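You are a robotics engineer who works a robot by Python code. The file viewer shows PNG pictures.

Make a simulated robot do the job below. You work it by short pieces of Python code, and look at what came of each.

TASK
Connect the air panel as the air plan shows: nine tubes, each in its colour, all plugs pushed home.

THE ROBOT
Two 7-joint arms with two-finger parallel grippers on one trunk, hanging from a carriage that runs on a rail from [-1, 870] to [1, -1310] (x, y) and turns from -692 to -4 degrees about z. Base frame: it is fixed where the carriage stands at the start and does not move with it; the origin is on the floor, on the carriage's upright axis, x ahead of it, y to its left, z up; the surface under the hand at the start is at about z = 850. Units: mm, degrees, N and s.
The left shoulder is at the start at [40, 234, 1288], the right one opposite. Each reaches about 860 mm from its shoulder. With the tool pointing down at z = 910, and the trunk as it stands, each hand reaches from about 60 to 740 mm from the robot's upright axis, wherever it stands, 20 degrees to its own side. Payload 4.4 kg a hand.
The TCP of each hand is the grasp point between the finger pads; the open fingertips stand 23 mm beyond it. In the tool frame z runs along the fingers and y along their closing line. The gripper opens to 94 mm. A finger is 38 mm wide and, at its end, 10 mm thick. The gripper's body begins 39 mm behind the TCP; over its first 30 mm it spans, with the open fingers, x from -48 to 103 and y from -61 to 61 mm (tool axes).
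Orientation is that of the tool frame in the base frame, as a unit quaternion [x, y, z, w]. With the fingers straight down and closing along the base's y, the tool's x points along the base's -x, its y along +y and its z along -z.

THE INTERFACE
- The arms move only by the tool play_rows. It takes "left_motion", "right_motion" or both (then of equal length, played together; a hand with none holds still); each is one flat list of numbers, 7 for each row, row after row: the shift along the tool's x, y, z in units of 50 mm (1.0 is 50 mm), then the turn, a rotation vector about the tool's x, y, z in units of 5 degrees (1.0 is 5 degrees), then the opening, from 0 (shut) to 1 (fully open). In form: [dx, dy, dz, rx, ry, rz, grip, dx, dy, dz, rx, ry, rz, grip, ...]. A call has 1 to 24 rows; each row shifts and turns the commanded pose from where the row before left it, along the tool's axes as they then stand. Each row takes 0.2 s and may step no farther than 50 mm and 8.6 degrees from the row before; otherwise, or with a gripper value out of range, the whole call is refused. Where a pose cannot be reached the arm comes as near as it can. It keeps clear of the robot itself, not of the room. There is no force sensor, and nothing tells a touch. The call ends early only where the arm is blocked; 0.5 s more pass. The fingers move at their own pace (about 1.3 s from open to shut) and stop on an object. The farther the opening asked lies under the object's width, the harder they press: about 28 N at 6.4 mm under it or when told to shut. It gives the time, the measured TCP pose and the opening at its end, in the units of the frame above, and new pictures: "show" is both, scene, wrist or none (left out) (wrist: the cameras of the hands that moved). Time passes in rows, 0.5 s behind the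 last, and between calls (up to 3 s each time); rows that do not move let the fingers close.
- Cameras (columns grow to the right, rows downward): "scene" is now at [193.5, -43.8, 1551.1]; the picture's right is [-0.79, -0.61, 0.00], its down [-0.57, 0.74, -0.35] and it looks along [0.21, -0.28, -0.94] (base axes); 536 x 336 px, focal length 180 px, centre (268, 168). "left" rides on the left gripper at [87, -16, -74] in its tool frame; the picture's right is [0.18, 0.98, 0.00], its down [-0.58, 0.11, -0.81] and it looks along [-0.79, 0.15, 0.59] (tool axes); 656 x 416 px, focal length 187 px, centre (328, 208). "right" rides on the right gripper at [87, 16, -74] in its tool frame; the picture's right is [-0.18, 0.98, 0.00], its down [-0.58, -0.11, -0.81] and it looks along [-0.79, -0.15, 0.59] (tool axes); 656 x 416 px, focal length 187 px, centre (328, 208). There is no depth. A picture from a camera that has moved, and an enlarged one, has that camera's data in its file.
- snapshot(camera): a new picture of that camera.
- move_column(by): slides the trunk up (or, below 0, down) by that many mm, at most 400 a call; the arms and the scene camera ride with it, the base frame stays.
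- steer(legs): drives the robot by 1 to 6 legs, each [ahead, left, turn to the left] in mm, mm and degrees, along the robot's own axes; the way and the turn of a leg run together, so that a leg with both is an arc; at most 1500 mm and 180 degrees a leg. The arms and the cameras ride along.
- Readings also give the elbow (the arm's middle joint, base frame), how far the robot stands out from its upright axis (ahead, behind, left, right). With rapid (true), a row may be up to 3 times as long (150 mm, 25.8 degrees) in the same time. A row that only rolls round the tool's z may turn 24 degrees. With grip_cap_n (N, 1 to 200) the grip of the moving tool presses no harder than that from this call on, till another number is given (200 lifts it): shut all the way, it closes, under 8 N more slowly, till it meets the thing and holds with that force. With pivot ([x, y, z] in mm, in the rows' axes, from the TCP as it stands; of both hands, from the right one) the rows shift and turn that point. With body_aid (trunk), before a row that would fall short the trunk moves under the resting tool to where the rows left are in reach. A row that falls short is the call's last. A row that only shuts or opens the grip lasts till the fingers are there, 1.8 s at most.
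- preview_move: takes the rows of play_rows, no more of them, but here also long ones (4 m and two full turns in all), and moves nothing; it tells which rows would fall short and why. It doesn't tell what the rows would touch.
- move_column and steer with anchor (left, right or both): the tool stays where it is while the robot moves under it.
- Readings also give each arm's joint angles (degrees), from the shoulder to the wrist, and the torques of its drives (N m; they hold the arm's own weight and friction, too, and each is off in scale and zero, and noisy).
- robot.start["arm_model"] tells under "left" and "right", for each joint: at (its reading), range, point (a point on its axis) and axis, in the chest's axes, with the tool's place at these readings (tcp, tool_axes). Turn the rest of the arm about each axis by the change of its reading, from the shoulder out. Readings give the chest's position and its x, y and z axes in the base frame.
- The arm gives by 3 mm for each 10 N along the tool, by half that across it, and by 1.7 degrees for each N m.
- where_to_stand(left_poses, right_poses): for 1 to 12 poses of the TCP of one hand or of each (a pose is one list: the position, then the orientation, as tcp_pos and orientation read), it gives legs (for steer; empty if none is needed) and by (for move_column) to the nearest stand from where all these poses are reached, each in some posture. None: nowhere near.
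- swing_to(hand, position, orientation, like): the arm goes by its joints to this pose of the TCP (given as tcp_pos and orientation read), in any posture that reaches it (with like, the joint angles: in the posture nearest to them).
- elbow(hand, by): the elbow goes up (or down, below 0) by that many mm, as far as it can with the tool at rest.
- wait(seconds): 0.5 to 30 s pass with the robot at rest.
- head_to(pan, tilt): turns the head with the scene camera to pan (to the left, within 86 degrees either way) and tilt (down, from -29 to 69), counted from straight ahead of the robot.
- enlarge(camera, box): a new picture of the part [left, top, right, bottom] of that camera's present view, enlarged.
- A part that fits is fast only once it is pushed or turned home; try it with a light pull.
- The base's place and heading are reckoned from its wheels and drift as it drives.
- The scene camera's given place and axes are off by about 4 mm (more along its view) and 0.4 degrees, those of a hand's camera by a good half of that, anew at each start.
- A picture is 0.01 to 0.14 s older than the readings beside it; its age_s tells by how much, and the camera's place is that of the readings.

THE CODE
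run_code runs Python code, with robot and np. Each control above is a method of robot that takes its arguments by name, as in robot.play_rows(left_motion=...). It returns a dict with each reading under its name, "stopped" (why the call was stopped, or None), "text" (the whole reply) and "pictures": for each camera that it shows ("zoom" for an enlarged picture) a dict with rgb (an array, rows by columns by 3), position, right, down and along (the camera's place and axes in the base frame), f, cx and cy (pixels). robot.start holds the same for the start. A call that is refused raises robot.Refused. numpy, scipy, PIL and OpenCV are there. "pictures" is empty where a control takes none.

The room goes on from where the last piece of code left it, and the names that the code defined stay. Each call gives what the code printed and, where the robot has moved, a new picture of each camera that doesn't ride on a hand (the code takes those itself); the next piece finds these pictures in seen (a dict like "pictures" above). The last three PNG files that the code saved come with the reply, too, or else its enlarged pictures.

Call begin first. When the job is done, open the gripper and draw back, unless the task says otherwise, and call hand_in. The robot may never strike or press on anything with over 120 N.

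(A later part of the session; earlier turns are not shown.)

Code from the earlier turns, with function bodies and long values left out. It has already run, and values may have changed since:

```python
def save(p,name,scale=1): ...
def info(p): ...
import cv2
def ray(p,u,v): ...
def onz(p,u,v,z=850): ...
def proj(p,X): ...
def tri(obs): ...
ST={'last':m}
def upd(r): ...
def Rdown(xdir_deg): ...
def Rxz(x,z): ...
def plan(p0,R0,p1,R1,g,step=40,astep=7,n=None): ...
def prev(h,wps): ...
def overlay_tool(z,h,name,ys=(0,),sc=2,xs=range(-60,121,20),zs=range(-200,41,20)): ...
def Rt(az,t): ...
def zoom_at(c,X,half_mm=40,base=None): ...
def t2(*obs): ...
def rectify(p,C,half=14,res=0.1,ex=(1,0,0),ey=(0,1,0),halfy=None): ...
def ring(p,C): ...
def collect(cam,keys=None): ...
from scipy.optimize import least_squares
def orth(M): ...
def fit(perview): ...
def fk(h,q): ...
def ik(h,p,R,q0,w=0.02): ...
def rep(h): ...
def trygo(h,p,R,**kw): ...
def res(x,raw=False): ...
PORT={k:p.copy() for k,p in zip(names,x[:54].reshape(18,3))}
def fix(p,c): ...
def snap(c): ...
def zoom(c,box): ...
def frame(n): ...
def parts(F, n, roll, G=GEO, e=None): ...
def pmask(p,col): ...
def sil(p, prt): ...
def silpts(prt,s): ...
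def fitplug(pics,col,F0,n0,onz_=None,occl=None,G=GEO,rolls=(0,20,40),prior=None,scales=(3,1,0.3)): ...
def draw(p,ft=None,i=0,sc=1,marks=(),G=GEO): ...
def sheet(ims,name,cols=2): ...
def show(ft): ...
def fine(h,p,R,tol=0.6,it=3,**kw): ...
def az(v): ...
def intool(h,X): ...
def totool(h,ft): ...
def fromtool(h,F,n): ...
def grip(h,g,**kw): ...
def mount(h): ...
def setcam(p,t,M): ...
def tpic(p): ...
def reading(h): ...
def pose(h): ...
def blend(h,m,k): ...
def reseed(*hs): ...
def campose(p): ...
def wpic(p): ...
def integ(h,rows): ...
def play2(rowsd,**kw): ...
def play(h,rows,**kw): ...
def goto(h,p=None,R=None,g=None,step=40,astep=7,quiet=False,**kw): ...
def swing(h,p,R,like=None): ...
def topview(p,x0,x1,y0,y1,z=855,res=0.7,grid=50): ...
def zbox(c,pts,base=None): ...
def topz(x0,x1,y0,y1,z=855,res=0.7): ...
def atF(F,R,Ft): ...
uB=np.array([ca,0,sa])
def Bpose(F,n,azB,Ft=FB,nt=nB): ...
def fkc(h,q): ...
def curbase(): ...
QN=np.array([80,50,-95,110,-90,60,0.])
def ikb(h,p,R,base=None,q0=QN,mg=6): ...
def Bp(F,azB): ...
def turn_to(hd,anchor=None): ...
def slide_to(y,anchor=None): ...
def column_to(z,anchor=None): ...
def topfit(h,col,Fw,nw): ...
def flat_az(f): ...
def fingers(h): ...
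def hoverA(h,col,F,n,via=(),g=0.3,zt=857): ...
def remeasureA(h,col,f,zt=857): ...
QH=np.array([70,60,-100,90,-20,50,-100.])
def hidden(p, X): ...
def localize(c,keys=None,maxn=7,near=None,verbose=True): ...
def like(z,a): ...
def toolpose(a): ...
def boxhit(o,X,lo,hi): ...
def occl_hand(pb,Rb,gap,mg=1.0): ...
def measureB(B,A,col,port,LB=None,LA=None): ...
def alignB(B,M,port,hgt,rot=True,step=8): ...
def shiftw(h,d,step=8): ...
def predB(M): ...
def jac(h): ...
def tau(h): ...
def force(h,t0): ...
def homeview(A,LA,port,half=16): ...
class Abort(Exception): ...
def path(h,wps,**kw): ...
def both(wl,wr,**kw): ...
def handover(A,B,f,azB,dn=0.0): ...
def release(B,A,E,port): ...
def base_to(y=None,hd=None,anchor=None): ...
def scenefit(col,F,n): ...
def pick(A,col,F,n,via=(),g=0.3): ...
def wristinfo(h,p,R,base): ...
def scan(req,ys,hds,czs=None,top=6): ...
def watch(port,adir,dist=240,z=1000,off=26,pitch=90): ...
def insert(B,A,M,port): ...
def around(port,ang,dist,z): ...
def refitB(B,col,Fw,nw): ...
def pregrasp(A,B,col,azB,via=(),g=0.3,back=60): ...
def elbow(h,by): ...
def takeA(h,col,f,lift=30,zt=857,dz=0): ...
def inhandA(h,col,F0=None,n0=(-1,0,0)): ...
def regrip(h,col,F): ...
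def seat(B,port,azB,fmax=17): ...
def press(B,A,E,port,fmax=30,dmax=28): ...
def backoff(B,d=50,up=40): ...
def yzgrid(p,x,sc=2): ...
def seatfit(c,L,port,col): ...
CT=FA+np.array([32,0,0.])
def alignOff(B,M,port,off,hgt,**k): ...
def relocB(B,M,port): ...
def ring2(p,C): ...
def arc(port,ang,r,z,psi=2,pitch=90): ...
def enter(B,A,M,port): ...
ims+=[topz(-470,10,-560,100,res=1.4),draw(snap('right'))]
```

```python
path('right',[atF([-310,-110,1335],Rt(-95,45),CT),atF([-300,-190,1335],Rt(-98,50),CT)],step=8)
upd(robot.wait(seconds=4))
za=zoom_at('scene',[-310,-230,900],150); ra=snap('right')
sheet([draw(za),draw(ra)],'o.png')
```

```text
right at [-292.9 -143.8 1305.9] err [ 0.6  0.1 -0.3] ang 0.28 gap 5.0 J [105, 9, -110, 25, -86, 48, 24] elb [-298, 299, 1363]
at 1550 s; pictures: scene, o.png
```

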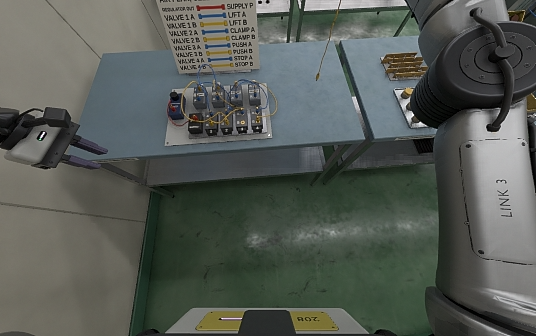

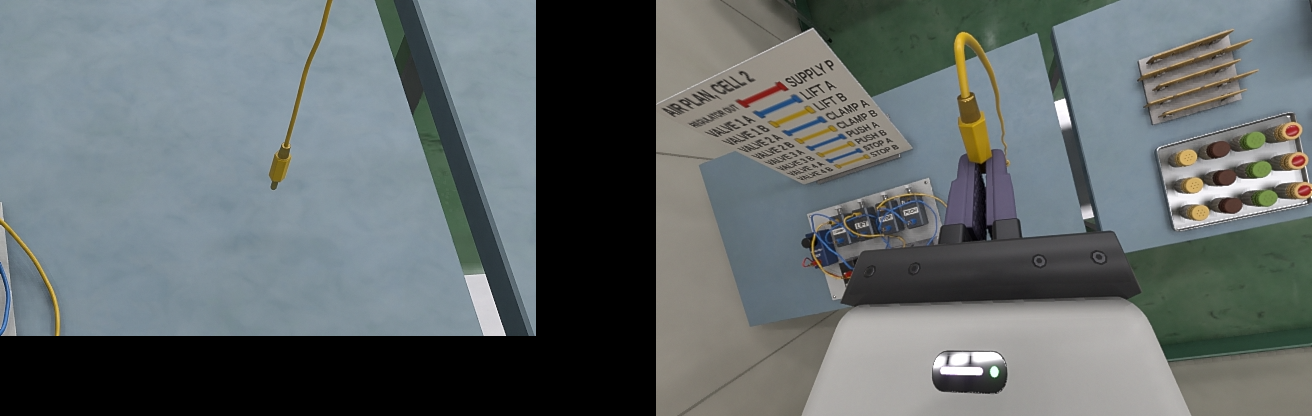

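```python
path('right',[atF([-292,-175,1300],Rt(-98,50),CT),atF([-265,-115,1265],Rt(-100,50),CT),atF([-235,-40,1215],Rt(-100,50),CT)],step=8)
ims=[topz(-470,10,-460,100,res=1.4)]
path('right',[atF([-190,60,1130],Rt(-80,55),CT),atF([-160,115,1060],Rt(-45,70),CT),atF([-135,140,1015],Rt(-8,90),CT)],step=10)
ims+=[topz(-470,10,-460,100,res=1.4),draw(snap('right'))]
sheet(ims,'o.png',cols=3)
```

```text
right at [-225.2    4.6 1186.4] err [ 1.7 -1.3  0.2] ang 0.37 gap 5.0 J [112, 27, -122, 91, -123, 52, 86] elb [-413, 350, 1398]
right at [-152.8  142.6  961.9] err [-0.8  0.2 -1.1] ang 0.4 gap 5.0 J [73, 34, -118, 75, -149, -53, 38] elb [-453, 372, 1173]
at 1565 s; pictures: scene, o.png
```

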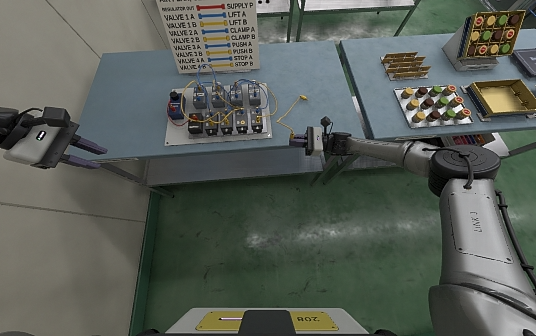

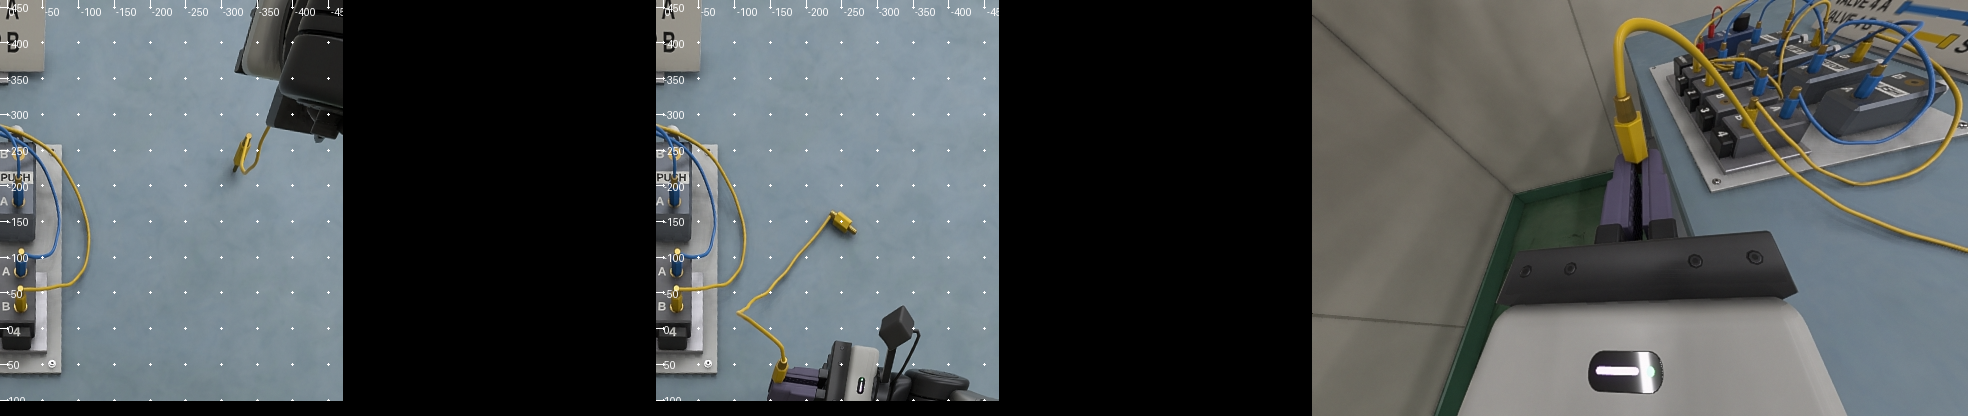

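```python
azB2=-120; rep('left')
via=[(np.array([200,230,1120.]),Rt(205,35)),(np.array([-40,225,1050.]),Rt(235,36))]
fH=pregrasp('right','left','yellow',azB2,via=via)
```

```text
left [359.4, 267.1, 1189.6] [0.092, 0.972, 0.021, -0.216] J [82.1, 85.7, -71.6, 117.4, -63.3, 88.3, -62.4] elb [594.7, 529.6, 1279.7] gap 25.7 stop None
inhand A {'F': array([19.32,  0.37, 18.63]), 'n': array([-1.   , -0.002, -0.022]), 'roll': 28.8, 'rms': 0.145, 'N': [97]}
left at [-100.2  196.3 1014.9] err [ 0.9  1.2 -1. ] ang 0.04 gap 27.8 J [62, 16, -81, 108, -146, 80, 64] elb [273, 284, 1114]
refit {'F': array([-134.13,  139.23,  981.25]), 'n': array([-0.011, -0.001, -1.   ]), 'roll': -28.5, 'rms': 0.093, 'N': [68]} shift [-0.4 -0.9  0. ]
at 1570 s; pictures: scene, o.png
```

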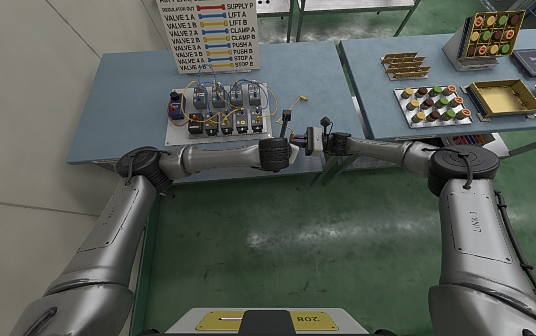

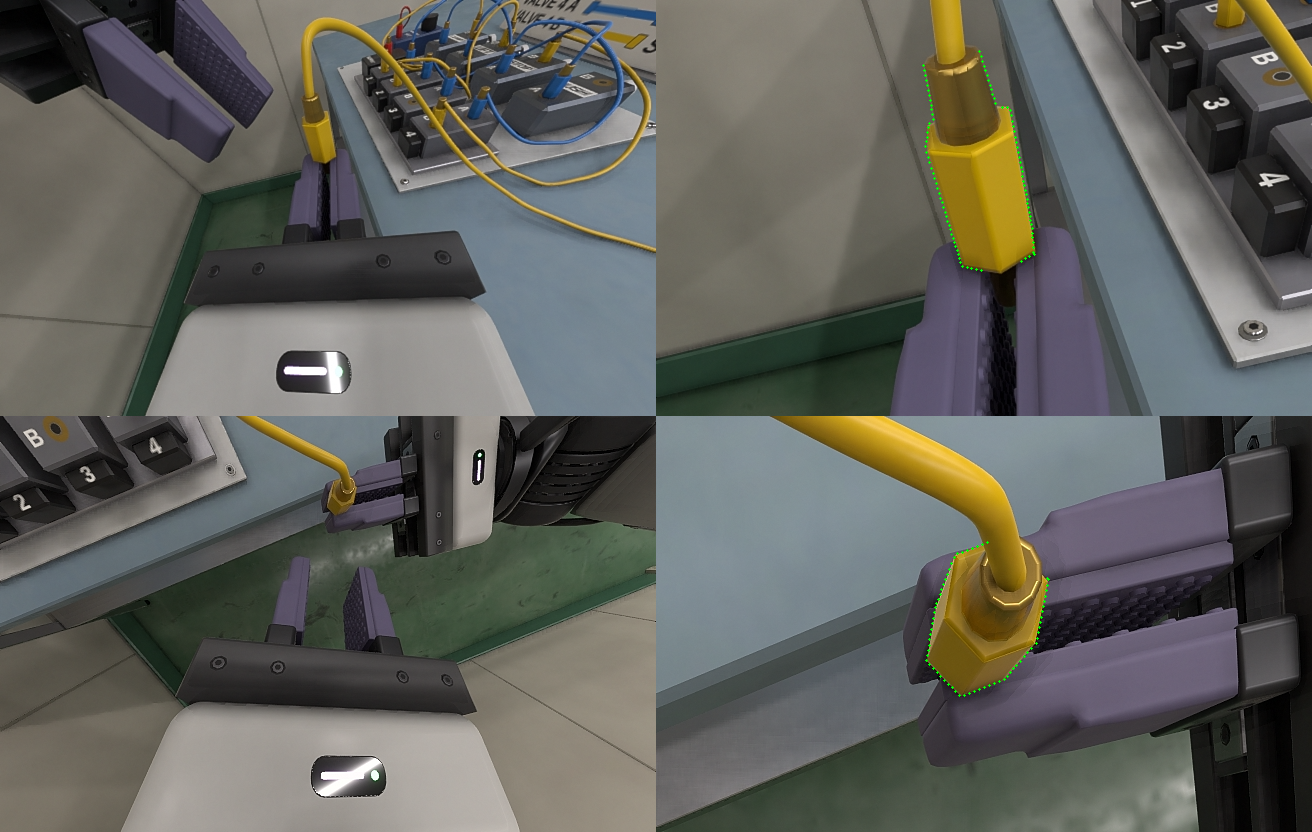

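```python
im=handover('right','left',fH,azB2,dn=0.8)
port='3B'
path('right',[(np.array([-240,170,985.]),Rt(-20,90))],step=30)
path('left',[Bp(np.array([-80,90,1040.]),-125),Bp(np.array([45,25,1040.]),-138)],step=15)
base_to(600,None,anchor='both')
pW,RW=watch(port,135,160,960,0)
path('left',[Bp(PORT[port]+[14,13,70],-136),Bp(PORT[port]+[14,13,23],-134)],step=12)
path('right',[(pW,RW)],step=30)
LB,ob=localize('left',near=PORT[port],maxn=5); ST['corrB']=toolpose(LB)[0]-pose('left')[0]
M=measureB('left','right','yellow',port,LB,None)
sheet([draw(snap('right')),draw(snap('left')),draw(M['za']),draw(M['za'],M['f'],marks=[PORT[port]])],'o.png')
```

```text
left at [-133.   142.4 1014.4] err [-1.1 -0.   0.7] ang 0.29 gap 27.8 J [65, 10, -81, 94, -143, 75, 58] elb [236, 276, 1125]
left gap 14.1 None
right gap 27.6 None
right at [-203.5  149.3  958. ] err [-1.8 -0.9 -0.1] ang 0.1 gap 27.6 J [73, 38, -120, 74, -151, -59, 39] elb [-477, 387, 1178]
right at [-240.1  169.6  985.4] err [-0.1 -0.4  0.4] ang 0.4 gap 27.6 J [73, 50, -116, 88, -144, -47, 32] elb [-529, 435, 1192]
left at [  45.5   26.8 1073.3] err [-2.2 -0.6  0.1] ang 0.14 gap 13.8 J [71, 31, -73, 88, -112, 61, 11] elb [375, 286, 1181]
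slide [ 599.   -95.1 1278.9] None [45.4, 26.6, 1073.1] [-240.2, 169.3, 985.2]
left at [ 64.7  14.3 952.3] err [-0.1 -0.3  0. ] ang 0.1 gap 13.8 J [58, 37, -76, 98, -129, 53, 24] elb [409, 248, 1114]
right at [-77.5 124.4 939.7] err [-0.5  0.1 -0.3] ang 0.31 gap 27.6 J [32, 36, -73, 103, -81, -16, -56] elb [-449, 421, 1014]
localize left ['3B'] corr [ 0.99  0.9   0.   -0.02 -0.   -0.  ] res 0.0
localize right ['3B', 'PB'] corr [-0.12  2.18 -0.42 -0.16 -0.01 -0.16] res 0.010000000000000002
plug {'F': array([ 63.93,  12.81, 917.47]), 'n': array([ 0.013,  0.013, -1.   ]), 'roll': 39.4, 'rms': 0.172, 'N': [47]}
 in tool [-17.2  -0.   30.2] alpha 36.0  tip-port [15.82 14.01  8.45] F-port [15.66 13.84 21.45]
at 1587 s; pictures: scene, o.png
```

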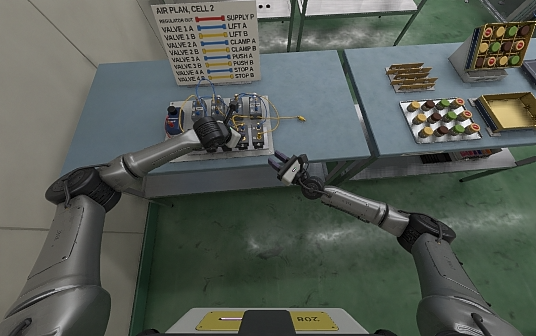

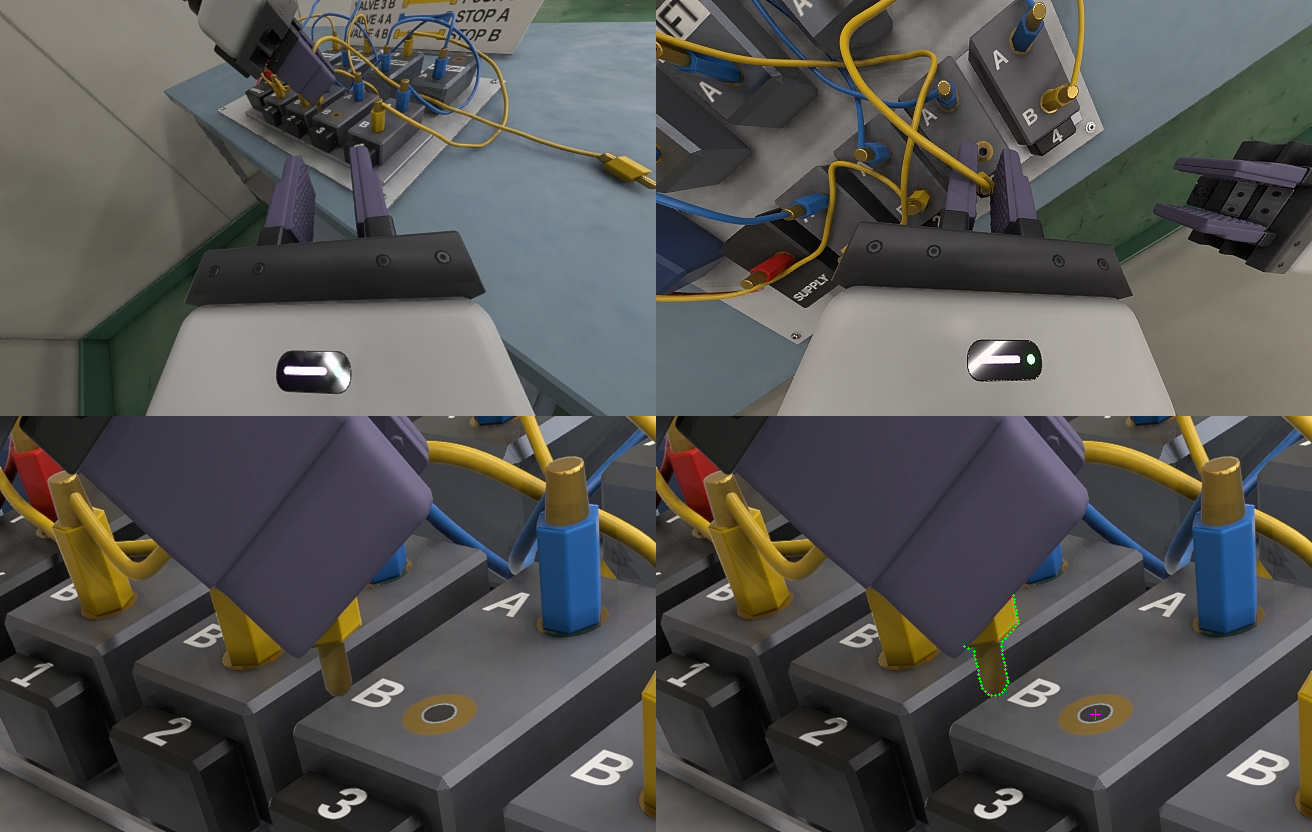

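```python
alignOff('left',M,port,(8.5,8.7),5); M=relocB('left',M,port)
alignB('left',M,port,5,rot=False); M=relocB('left',M,port)
t,Mm=mount('left'); LBf=setcam(snap('left'),M['pb']+M['Rb'].apply(t),M['Rb'].as_matrix()@Mm)
M1=M; M=measureB('left','right','yellow',port,LBf,None)
sheet([draw(like(zoom_at('left',PORT[port],25,LBf),LBf),marks=[PORT[port]]),draw(M['za'],M['f'],marks=[PORT[port]])],'o.png')
```

```text
localize left no rings
tip-port [8.47 8.91 4.96]
localize left no rings
tip-port [-0.3  -0.03  5.32]
localize right ['3B', 'PB'] corr [-0.4   1.77 -0.33 -0.12 -0.   -0.11] res 0.010000000000000002
plug {'F': array([ 47.63,  -1.44, 915.42]), 'n': array([ 0.006,  0.008, -1.   ]), 'roll': -13.0, 'rms': 0.169, 'N': [44]}
 in tool [-16.1  -0.   29.6] alpha 36.7  tip-port [-0.56 -0.31  6.4 ] F-port [-0.64 -0.41 19.4 ]
at 1589 s; pictures: scene, o.png
```

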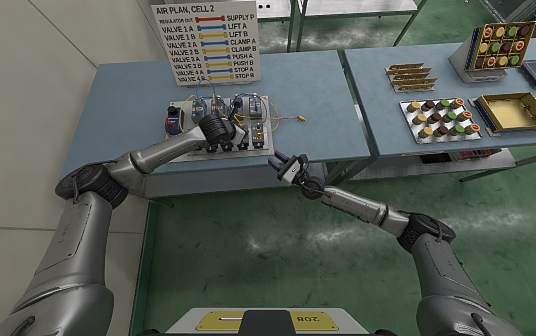

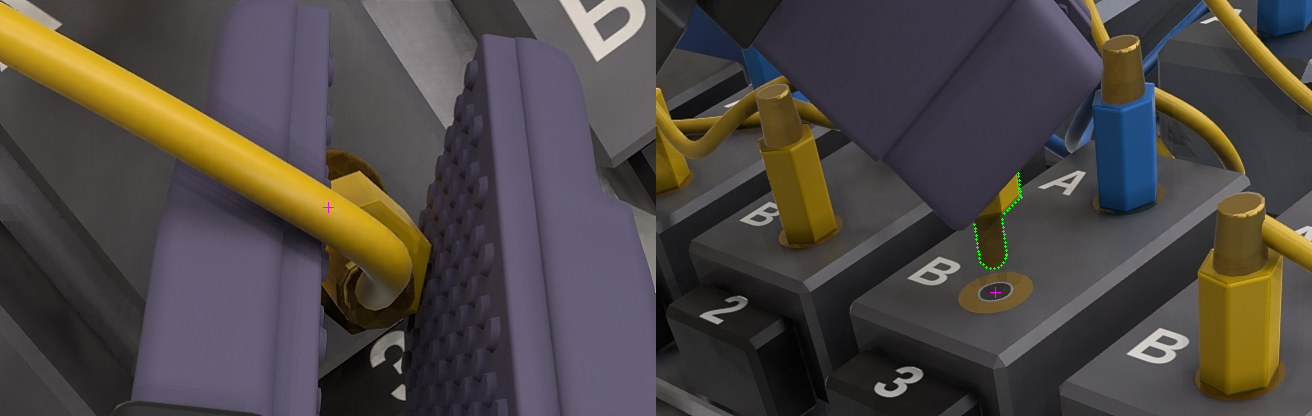

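```python
insert('left','right',M,port)
```

```text
localize left no rings
tip-port [0.4  0.15 4.52]
after 8 mm: dz -7.2 F [3.2 2.2 4.2]
press [(5, -9.5, 10.2), (8, -9.6, 13.6), (11, -14.5, 11.5), (13, -14.5, 14.8), (15, -14.6, 20.0), (17, -14.6, 24.3)]
pull [(0.0, 5.0), (0.0, 1.9), (0.0, -3.5)]
last press -0.1 [ 4.7  9.  22.1]
relaxed [2.7 2.4 6.2]
left gap 25.4 None
left at [ 85.6  36.4 964.8] err [ 0.  -0.1 -4.3] ang 0.4 gap 25.7 J [57, 42, -76, 105, -131, 53, 27] elb [436, 267, 1125]
at 1602 s; pictures: scene, o.png
```

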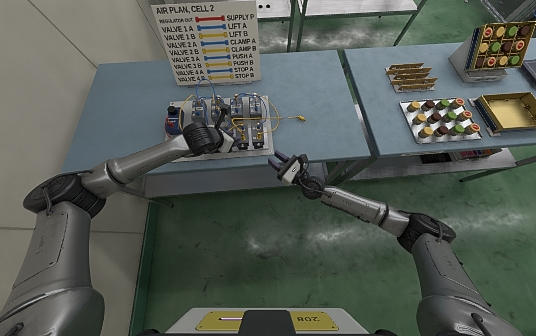

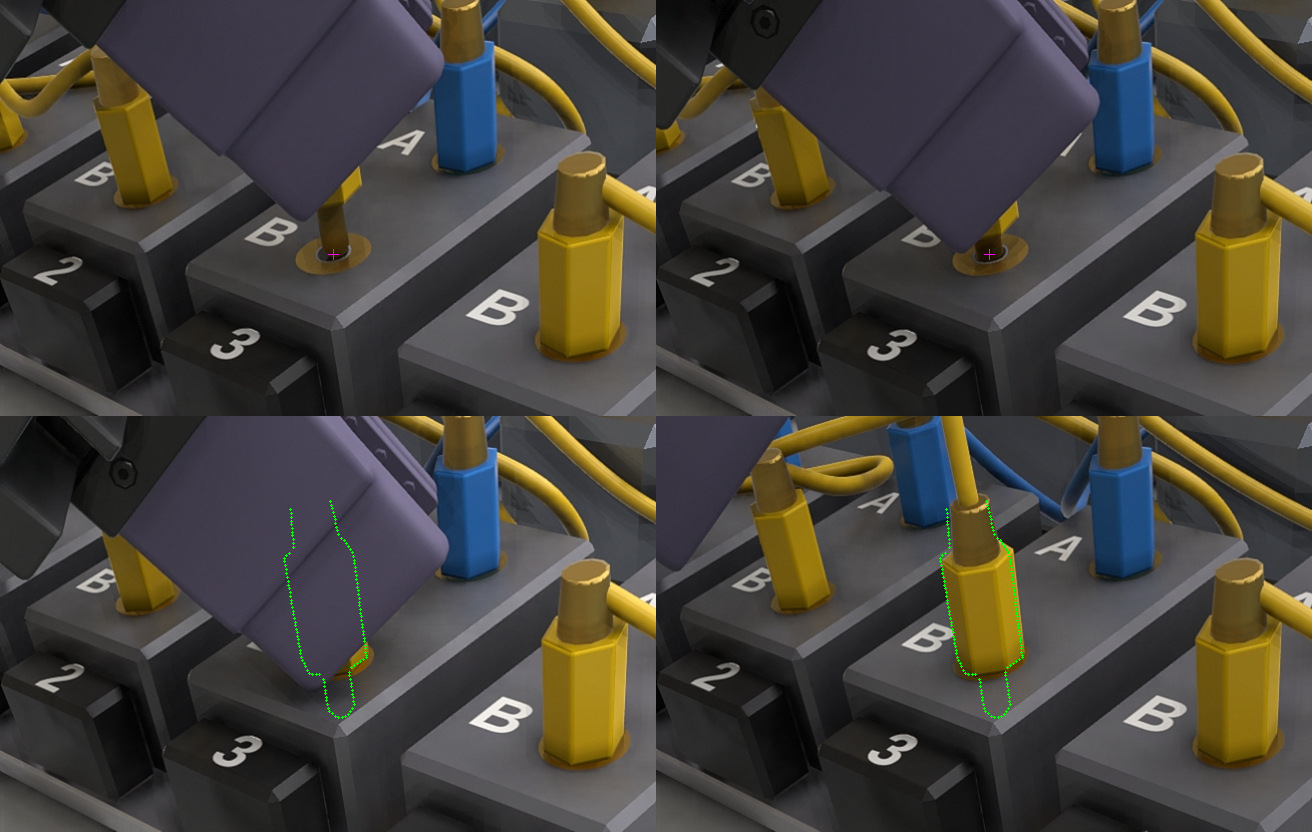

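```python
path('left',[(np.array([130,90,1060.]),Rt(-134,35)),(np.array([300,170,1160.]),Rt(200,30)),(np.array([330,170,1190.]),Rt(165,25))],step=40)
path('right',[(np.array([-200,150,1060.]),Rt(-40,80))],step=40)
tgt=(np.array([-280,130,1100.]),Rt(-25,10))
q=ikb('right',*tgt,q0=QN); print(q); swing('right',*tgt,like=q[0])
base_to(420,-95)
topz(-350,200,-400,120,res=0.7).save('t.png'); rep('left'); rep('right')
```

```text
left at [ 329.2  172.  1189.4] err [-0.8  2.  -0.6] ang 0.35 gap 25.7 J [73, 79, -61, 116, -65, 89, -61] elb [584, 414, 1269]
right at [-201.6  150.7 1061. ] err [-1.6  0.7  1. ] ang 0.34 gap 27.6 J [55, 63, -84, 123, -46, -7, -69] elb [-573, 448, 1171]
(array([ 90.,  55., -93., 112., -89.,  77., -13.]), 0.0, array([-545.,  364., 1278.]))
right [-280.1, 130.1, 1100.2] [0.973, -0.215, 0.085, 0.018] J [89.9, 54.6, -92.3, 112.1, -88.5, 78.1, -13.0] elb [-542.8, 361.9, 1273.5] gap 27.6 stop None
slide [ 420.2  -95.1 1274.1] None [330.0, -7.6, 1189.4] [-279.9, -49.9, 1100.5]
left [330.0, -7.6, 1189.4] [0.126, 0.968, 0.026, -0.216] J [77.8, 80.0, -65.7, 116.5, -64.2, 89.7, -61.1] elb [584.3, 232.9, 1268.6] gap 25.7 stop None
right [-279.9, -49.9, 1100.5] [0.973, -0.215, 0.085, 0.018] J [89.9, 54.6, -92.3, 112.2, -88.6, 78.0, -12.8] elb [-545.4, 185.3, 1270.8] gap 27.6 stop None
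at 1612 s; pictures: scene, t.png
```

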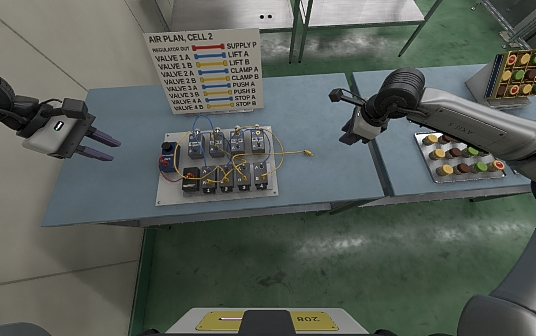

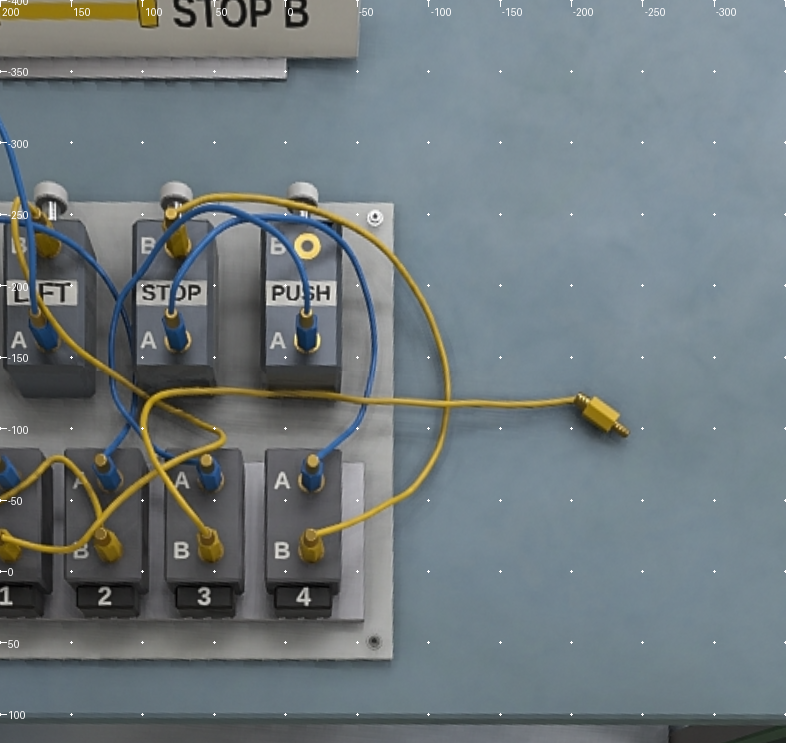

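```python
fN,zN=scenefit('yellow',(-229,-103),(np.cos(np.radians(145)),np.sin(np.radians(145))))
fA=pick('right','yellow',fN['F'],fN['n'])
C1=np.array([-125,-300,1032.]); pH,RH=atF(C1,Rt(-27,90),CT); pB,RB=Bp(C1-[0,0,32],85)
pI,RI=Bp(PORT['PB']+[0,0,15],130); pW,RW=watch('PB',200,180,990,0)
o=scan([('right',pH,RH,QH),('left',pB-RB.apply(uB)*45,RB,QH),('left',pI,RI,QH),('right',pW,RW,QH)],[40,80,120,160],[-120,-110,-100,-90],top=5)
```

```text
scene {'F': array([-228.41, -102.32,  856.99]), 'n': array([-0.811,  0.585,  0.002]), 'roll': 38.8, 'rms': 0.25, 'N': [135]}
right at [-245.   -89.3  895.3] err [-0.2  1.2 -0.6] ang 0.14 gap 27.6 J [73, 37, -101, 90, -104, 69, -1] elb [-465, 116, 1180]
hover {'F': array([-229.39, -104.3 ,  856.95]), 'n': array([-0.811,  0.585, -0.002]), 'roll': -13.8, 'rms': 0.184, 'N': [127]} shift [-1. -2. -0.]
right at [-246.   -91.8  882.2] err [-0.2  0.7 -0.7] ang 0.13 gap 27.6 J [72, 36, -101, 88, -104, 68, -2] elb [-462, 119, 1172]
remeasure {'F': array([-229.19, -103.99,  856.91]), 'n': array([-0.813,  0.582, -0.003]), 'roll': -13.0, 'rms': 0.201, 'N': [120]} shift [ 0.2  0.3 -0. ]
right at [-245.   -92.   875.2] err [0.6 0.2 1.3] ang 0.24 gap 27.6 J [71, 36, -101, 87, -104, 67, -3] elb [-457, 115, 1169]
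z error 0.7
right gap 4.6 None
right at [-239.9  -96.6  903.4] err [-0.8  0.3 -0.5] ang 0.22 gap 4.6 J [74, 36, -100, 89, -103, 70, -2] elb [-459, 112, 1182]
inhand A {'F': array([19.59,  0.26, 17.93]), 'n': array([-1.   ,  0.002, -0.018]), 'roll': 42.2, 'rms': 0.155, 'N': [97]}
22 [ 160. -110. 1275.] [  61.   33.  -99.   96.   29.   24. -150.] [  84.   18.  -99.   72.  -59.   91. -113.] [  69.   48. -101.  120.  -86.   52.  -57.] [  66.   24. -100.   67.  -10.   83. -117.]
18 [ 160. -120. 1275.] [  62.   21.  -99.   87.   15.   27. -136.] [  84.   33.  -99.   84.  -60.   87. -108.] [  67.   60. -101.  127.  -91.   48.  -52.] [  66.    9. -100.   52.  -13.   92. -115.]
18 [ 120. -120. 1275.] [  60.   26.  -99.   96.   17.   24. -140.] [  84.   34.  -99.   92.  -61.   84. -101.] [  64.   59. -101.  132. -100.   47.  -43.] [  65.   16. -100.   66.  -14.   85. -115.]
15 [ 120. -110. 1275.] [  59.   37.  -99.  103.   33.   21. -157.] [  84.   20.  -99.   82.  -60.   88. -107.] [  67.   47. -101.  126.  -94.   51.  -48.] [  65.   30. -101.   77.  -12.   78. -117.]
9 [  80. -120. 1275.] [  58.   30.  -99.  103.   18.   21. -144.] [ 83.  34. -99. 100. -62.  80. -95.] [  61.   57. -102.  138. -109.   48.  -32.] [  64.   22. -101.   77.  -16.   80. -115.]
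at 1617 s; pictures: scene, o.png
```

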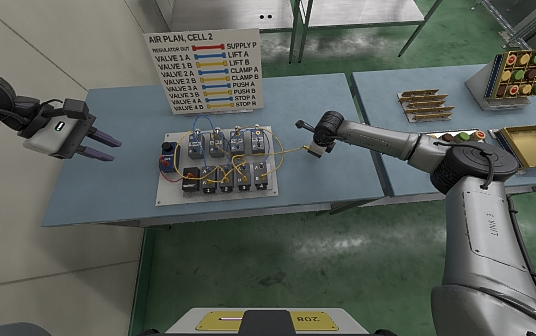

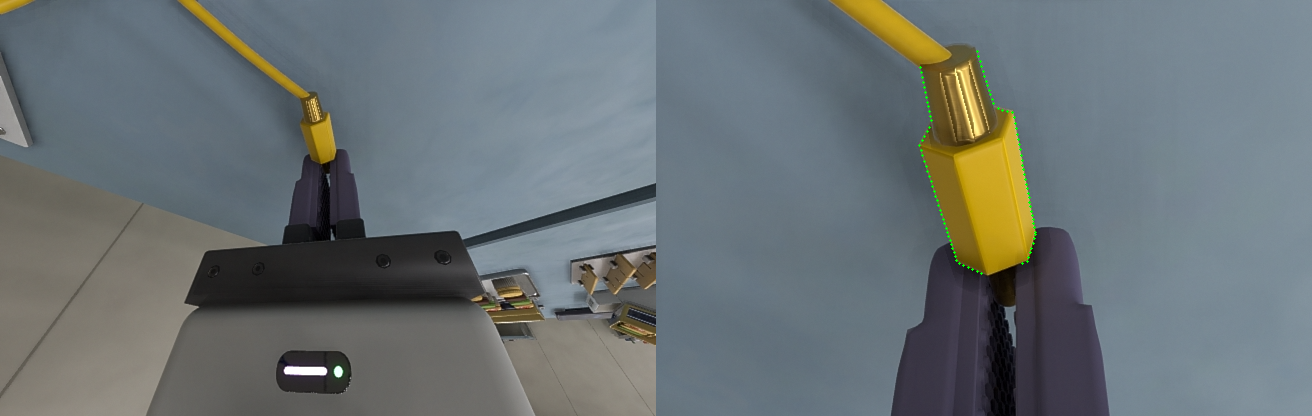

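```python
path('right',[atF([-210,-130,980],Rt(-20,15),CT),atF([-205,-195,1040],Rt(-10,45),CT)],step=12)
base_to(250,None,anchor='right'); base_to(None,-112,anchor='right')
base_to(165,None,anchor='right')
path('right',[atF([-170,-255,1040],Rt(-12,75),CT),atF(C1,Rt(-27,90),CT)],step=12)
rep('left')
sheet([draw(snap('right')),draw(zoom_at('scene',[-50,-170,950],150))],'o.png')
```

```text
right at [-252.3 -188.  1015.7] err [ 0.9 -1.5  0.3] ang 0.42 gap 4.6 J [68, 40, -77, 73, -64, 60, -66] elb [-483, 134, 1171]
slide [ 250.   -95.1 1276.3] None [331.0, -178.5, 1189.6] [-252.3, -187.8, 1016.0]
turn [ 249.9 -111.9 1275.9] None [192.1, -256.8, 1189.4] [-251.0, -187.6, 1015.9]
slide [ 166.8 -111.9 1275.4] None [191.9, -339.5, 1189.3] [-250.6, -187.4, 1014.9]
right at [-140.3 -291.8  981.3] err [0.  0.4 1.3] ang 0.18 gap 4.6 J [34, 25, -59, 93, -50, 31, -87] elb [-439, 71, 996]
left [191.9, -339.5, 1189.3] [0.265, 0.94, 0.056, -0.209] J [77.7, 80.1, -65.8, 116.5, -64.3, 89.6, -61.2] elb [505.2, -181.5, 1266.2] gap 25.7 stop None
at 1634 s; pictures: scene, o.png
```

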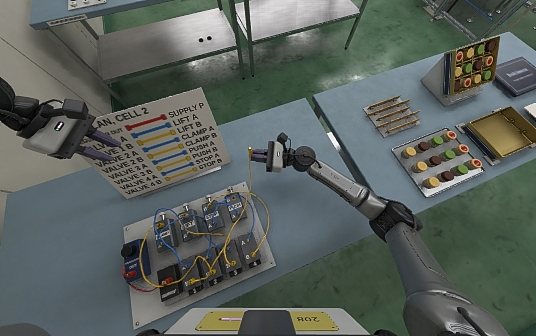

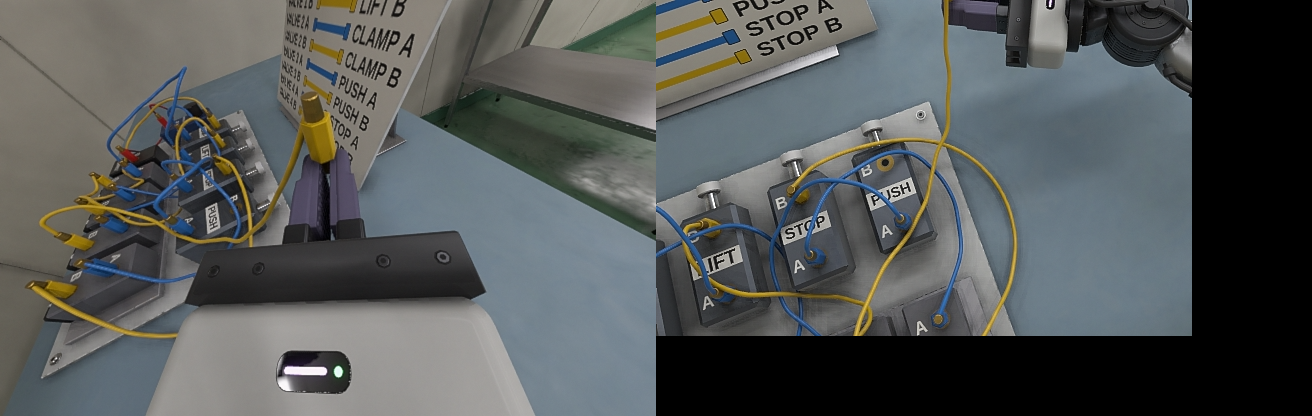

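```python
azB=85
via=[(np.array([0,-330,1170.]),Rt(115,30)),(np.array([-125,-348,1115.]),Rt(88,35))]
fH=pregrasp('right','left','yellow',azB,via=via,back=48)
```

```text
inhand A {'F': array([20.12,  0.33, 17.71]), 'n': array([-1.   , -0.002,  0.004]), 'roll': 44.1, 'rms': 0.241, 'N': [95]}
left at [-129.4 -350.3 1037.8] err [0.  1.4 1.8] ang 0.4 gap 27.7 J [75, 20, -81, 73, -71, 101, -108] elb [164, -321, 1183]
refit {'F': array([-125.56, -299.46, 1000.75]), 'n': array([-0.008,  0.003, -1.   ]), 'roll': 66.3, 'rms': 0.131, 'N': [66]} shift [-0.7  0.8 -0. ]
at 1637 s; pictures: scene, o.png
```

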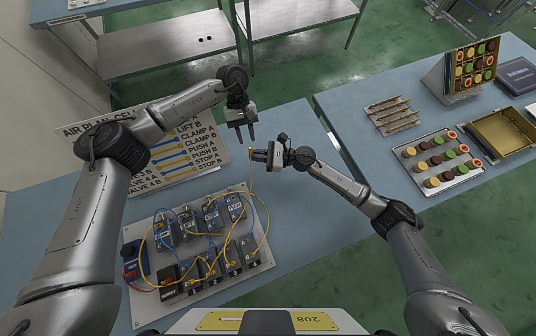

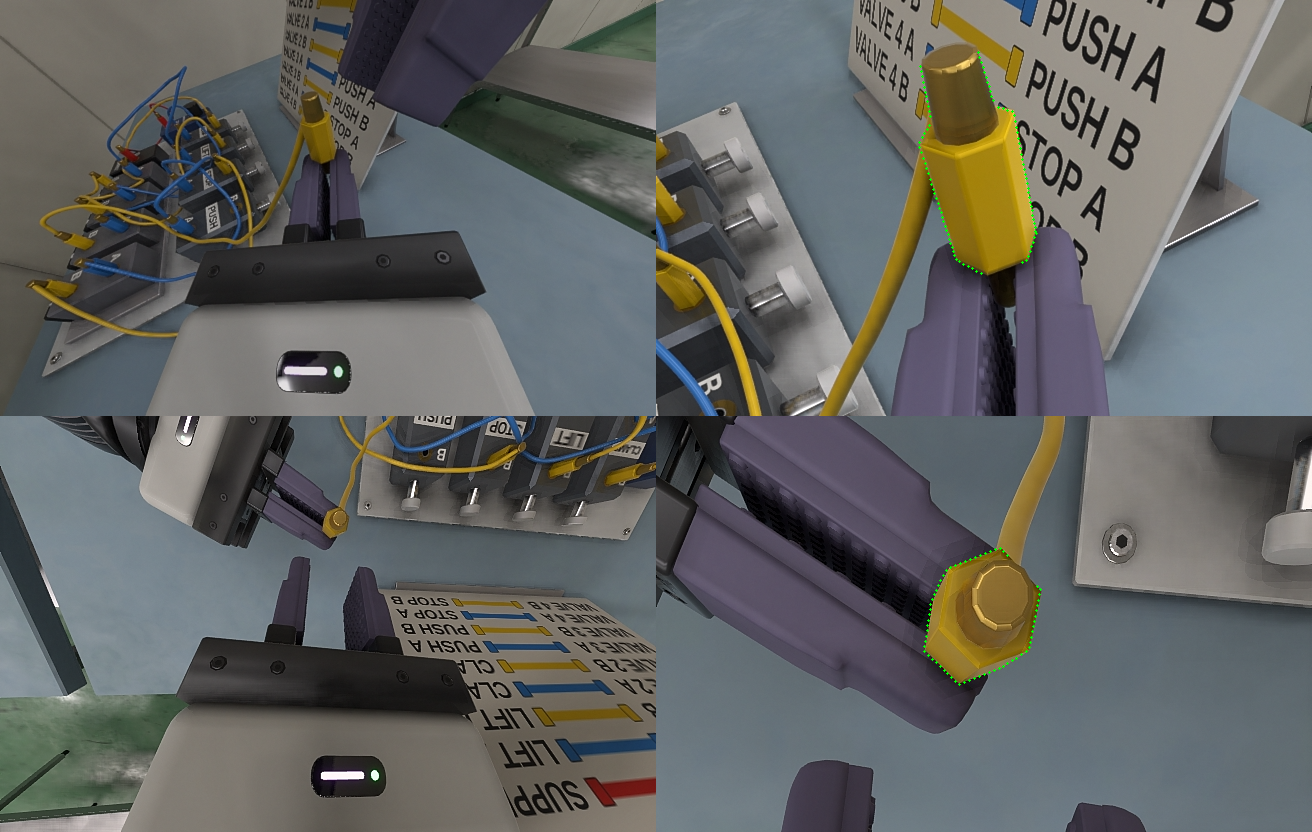

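```python
im=handover('right','left',fH,azB,dn=0.8)
port='PB'
path('right',[(np.array([-290,-260,1000.]),Rt(-5,90))],step=30)
ims=[]
for F_,a_ in [([-135,-255,975],105),([-70,-258,950],122),(PORT[port]+[12,-55,25],128)]:
    path('left',[Bp(np.array(F_,float),a_)],step=12)
    ims+=[draw(zoom_at('right',[-40,-190,930],110)),draw(snap('left'))]
sheet(ims,'o.png')
```

```text
left at [-125.9 -303.3 1033.8] err [-0.3 -0.1  0.6] ang 0.27 gap 27.7 J [72, 23, -81, 84, -71, 97, -100] elb [185, -320, 1174]
left gap 13.8 None
right gap 28.5 None
right at [-185.9 -268.9  976.4] err [-0.9  0.4 -0.3] ang 0.13 gap 28.5 J [32, 31, -56, 96, -47, 35, -89] elb [-464, 100, 998]
right at [-291.2 -258.2 1001.4] err [-1.2  1.8  1.4] ang 0.19 gap 28.5 J [41, 34, -54, 79, -36, 73, -94] elb [-497, 76, 1045]
left at [-134.8 -257.6 1009. ] err [-0.7  0.9  0.8] ang 0.42 gap 13.8 J [67, 27, -80, 96, -75, 82, -78] elb [215, -314, 1148]
left at [ -69.  -260.4  983.9] err [-0.9  0.7  0.7] ang 0.07 gap 13.8 J [63, 40, -81, 107, -79, 71, -66] elb [306, -294, 1142]
left at [  -1.  -259.   952.8] err [-0.   0.2 -1.5] ang 0.16 gap 13.8 J [58, 51, -81, 112, -82, 66, -67] elb [373, -266, 1141]
at 1648 s; pictures: scene, o.png
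```

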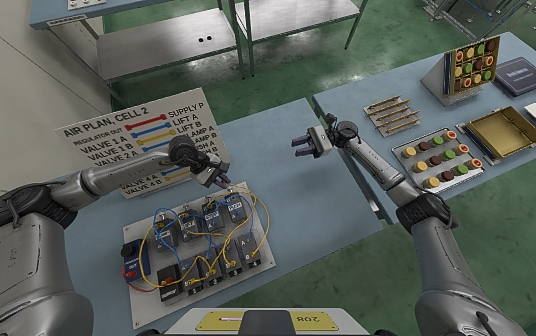

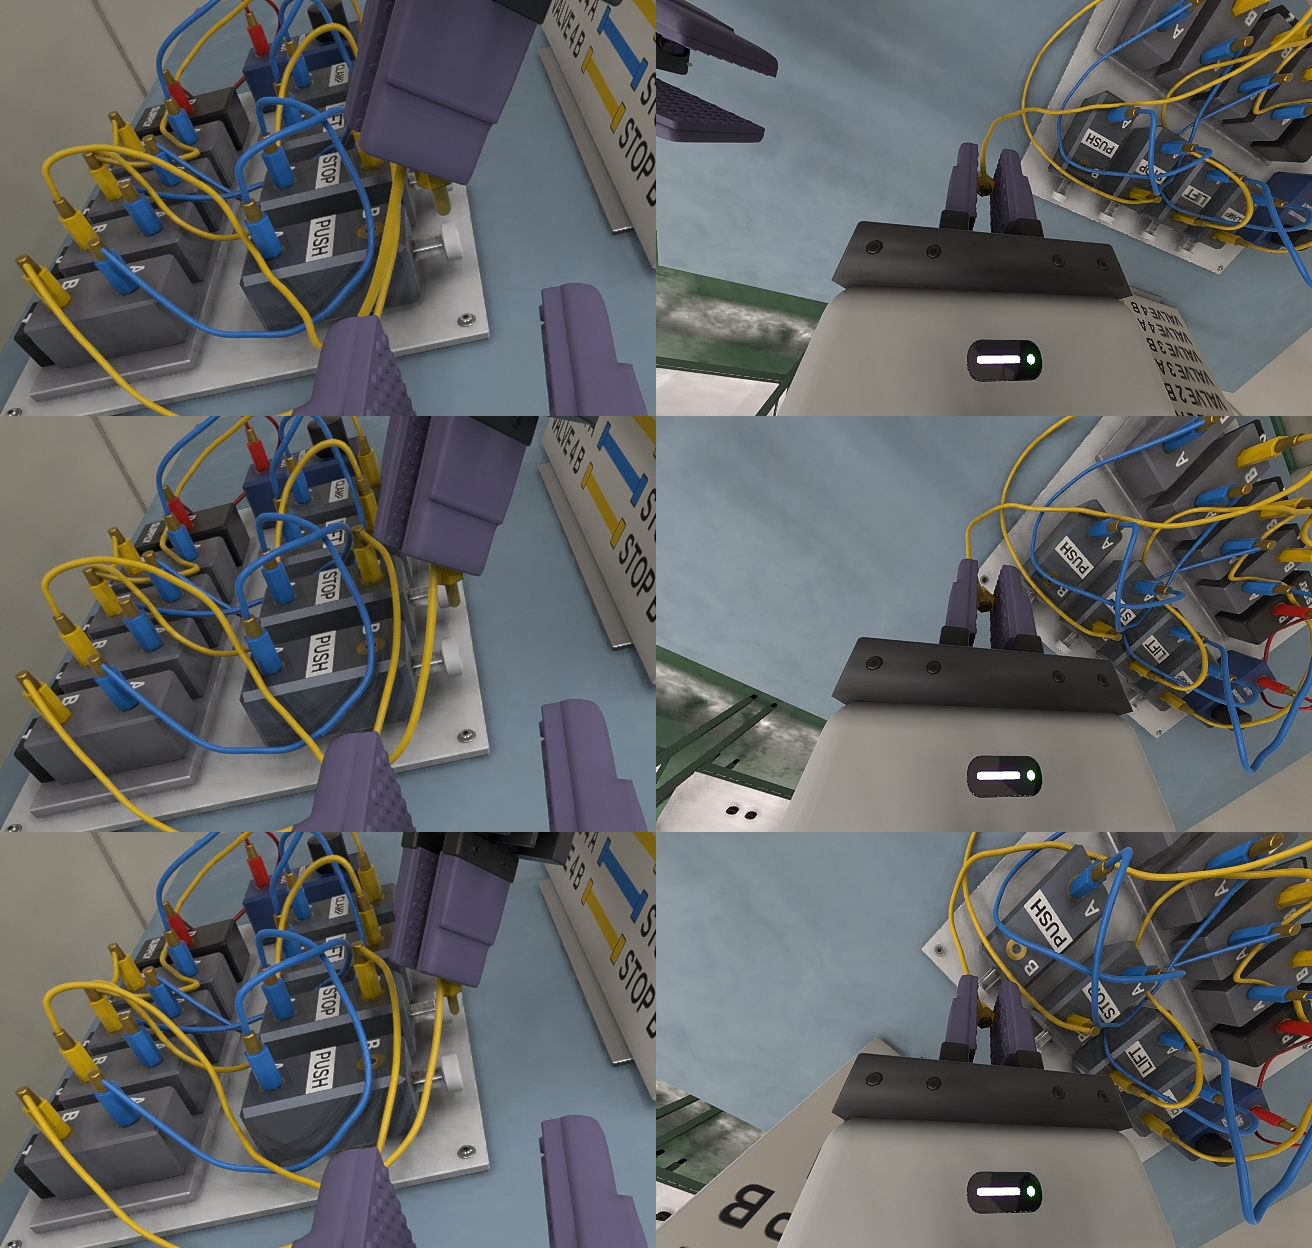

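```python
pW,RW=watch(port,205,175,990,0); print(pW)
path('right',[(pW,RW)],step=30)
LB,ob=localize('left',near=PORT[port],maxn=5); ST['corrB']=toolpose(LB)[0]-pose('left')[0]
LA,oa=localize('right',near=PORT[port],maxn=5)
M=measureB('left','right','yellow',port,LB,LA)
sheet([draw(snap('right')),draw(like(zoom_at('left',PORT[port],35,LB),LB),marks=[PORT[port]]),draw(like(zoom_at('right',PORT[port]+[0,-20,20],50,LA),LA),marks=[PORT[port]]),draw(M['za'],M['f'],marks=[PORT[port]])],'o.png')
```

```text
[-189.422 -282.579  970.   ]
right at [-189.6 -283.7  968.8] err [-0.2 -1.1 -1.2] ang 0.12 gap 28.5 J [50, 12, -64, 53, -41, 100, -101] elb [-389, -41, 1052]
localize left no rings
localize right no rings
plug {'F': array([  -3.51, -255.86,  922.41]), 'n': array([-0.011,  0.016, -1.   ]), 'roll': -49.7, 'rms': 0.301, 'N': [40]}
 in tool [-14.5   0.   28.4] alpha 34.0  tip-port [ 11.58 -54.3   13.36] F-port [ 11.72 -54.5   26.35]
at 1650 s; pictures: scene, o.png
```

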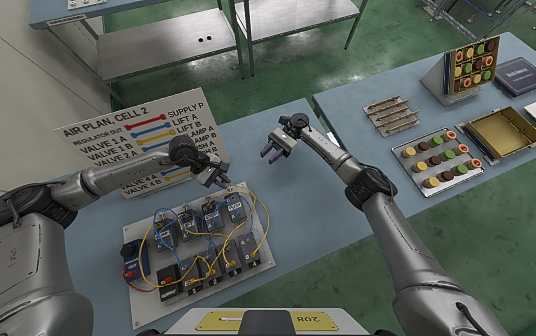

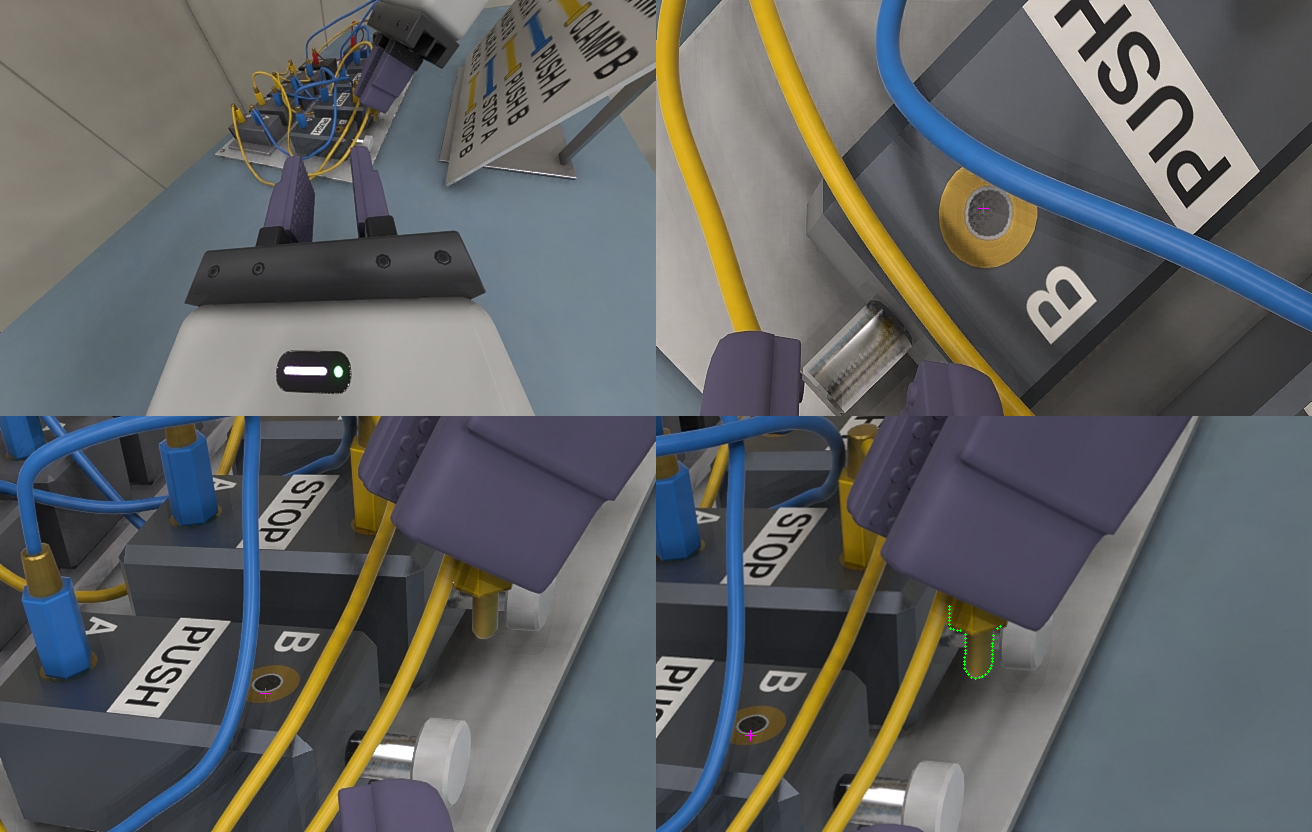

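```python
from scipy import ndimage as ndi
def ring3(p,C):
    im,gx,gy=rectify(p,C,14); f=cv2.GaussianBlur(im.astype(np.float32),(0,0),1.0); s=(f[...,0]-f[...,2])/(f[...,0]+f[...,2]+8)
    gold=((s>0.18)).astype(np.float32); neut=(np.abs(s)<0.15).astype(np.float32)
    yy,xx=np.mgrid[-70:71,-70:71]; rr=np.hypot(xx,yy)/10
    k1=((rr>4.6)&(rr<6.5)).astype(np.float32); k2=(rr<3.5).astype(np.float32)
    sc=cv2.filter2D(gold,-1,k1/k1.sum())*cv2.filter2D(neut,-1,k2/k2.sum()); sc[np.hypot(*np.meshgrid(gx,gy))>6.5]=0
    if sc.max()<0.45: return None
    c=np.array(np.unravel_index(sc.argmax(),sc.shape)[::-1],float)
    for it in range(2):
        P_=[]
        for a in np.radians(np.arange(0,360,5)):
            r=np.arange(28,58,0.5); X=c[0]+r*np.cos(a); Y=c[1]+r*np.sin(a); v=ndi.map_coordinates(s,[Y,X],order=1)
            lo=np.median(v[:8]); hi=np.median(v[-14:])
            if abs(lo)>0.16 or not 0.2<hi<0.7: continue
            i=np.argmax(v>(lo+hi)/2); P_.append((X[i],Y[i]))
        if len(P_)<36: return None
        P_=np.array(P_); so=least_squares(lambda x:np.hypot(*(P_-x[:2]).T)-x[2],np.r_[c,41],loss='cauchy',f_scale=1.0); c=so.x[:2]
    if not 35<so.x[2]<48: return None
    ST['r3']=(round(so.x[2]/10,2),len(P_),round(float(np.std(so.fun))/10,2))
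    return (np.array(C)+[gx[0]+c[0]*.1,gy[0]+c[1]*.1,0],so.x[2]/5,len(P_)/72)
_ring2b=ring2
def ring2(p,C):
    g=_ring2b(p,C)
    if g is None:
        g=ring3(p,C)
        if g is not None: print('inner edge',ST['r3'])
    return g
LB,ob=localize('left',near=PORT[port],maxn=5); ST['corrB']=toolpose(LB)[0]-pose('left')[0]
LA,oa=localize('right',near=PORT[port],maxn=5)
M=measureB('left','right','yellow',port,LB,LA)
sheet([draw(like(zoom_at('left',PORT[port],20,LB),LB),marks=[PORT[port]]),draw(M['za'],M['f'],marks=[PORT[port]])],'o.png')
```

```text
inner edge (np.float64(4.26), 56, 0.06)
localize left ['PB'] corr [-1.27 -0.12 -0.01  0.01 -0.01 -0.01] res 0.0
inner edge (np.float64(4.5), 58, 0.09)
localize right ['PB'] corr [-3.12 -0.71 -0.21 -0.12  0.01  0.01] res 0.0
plug {'F': array([  -4.9 , -255.84,  920.38]), 'n': array([-0.002,  0.003, -1.   ]), 'roll': 24.7, 'rms': 0.293, 'N': [49]}
 in tool [-15.4   0.   30.4] alpha 34.8  tip-port [ 10.31 -54.44  11.32] F-port [ 10.33 -54.48  24.32]
at 1650 s; pictures: o.png
```

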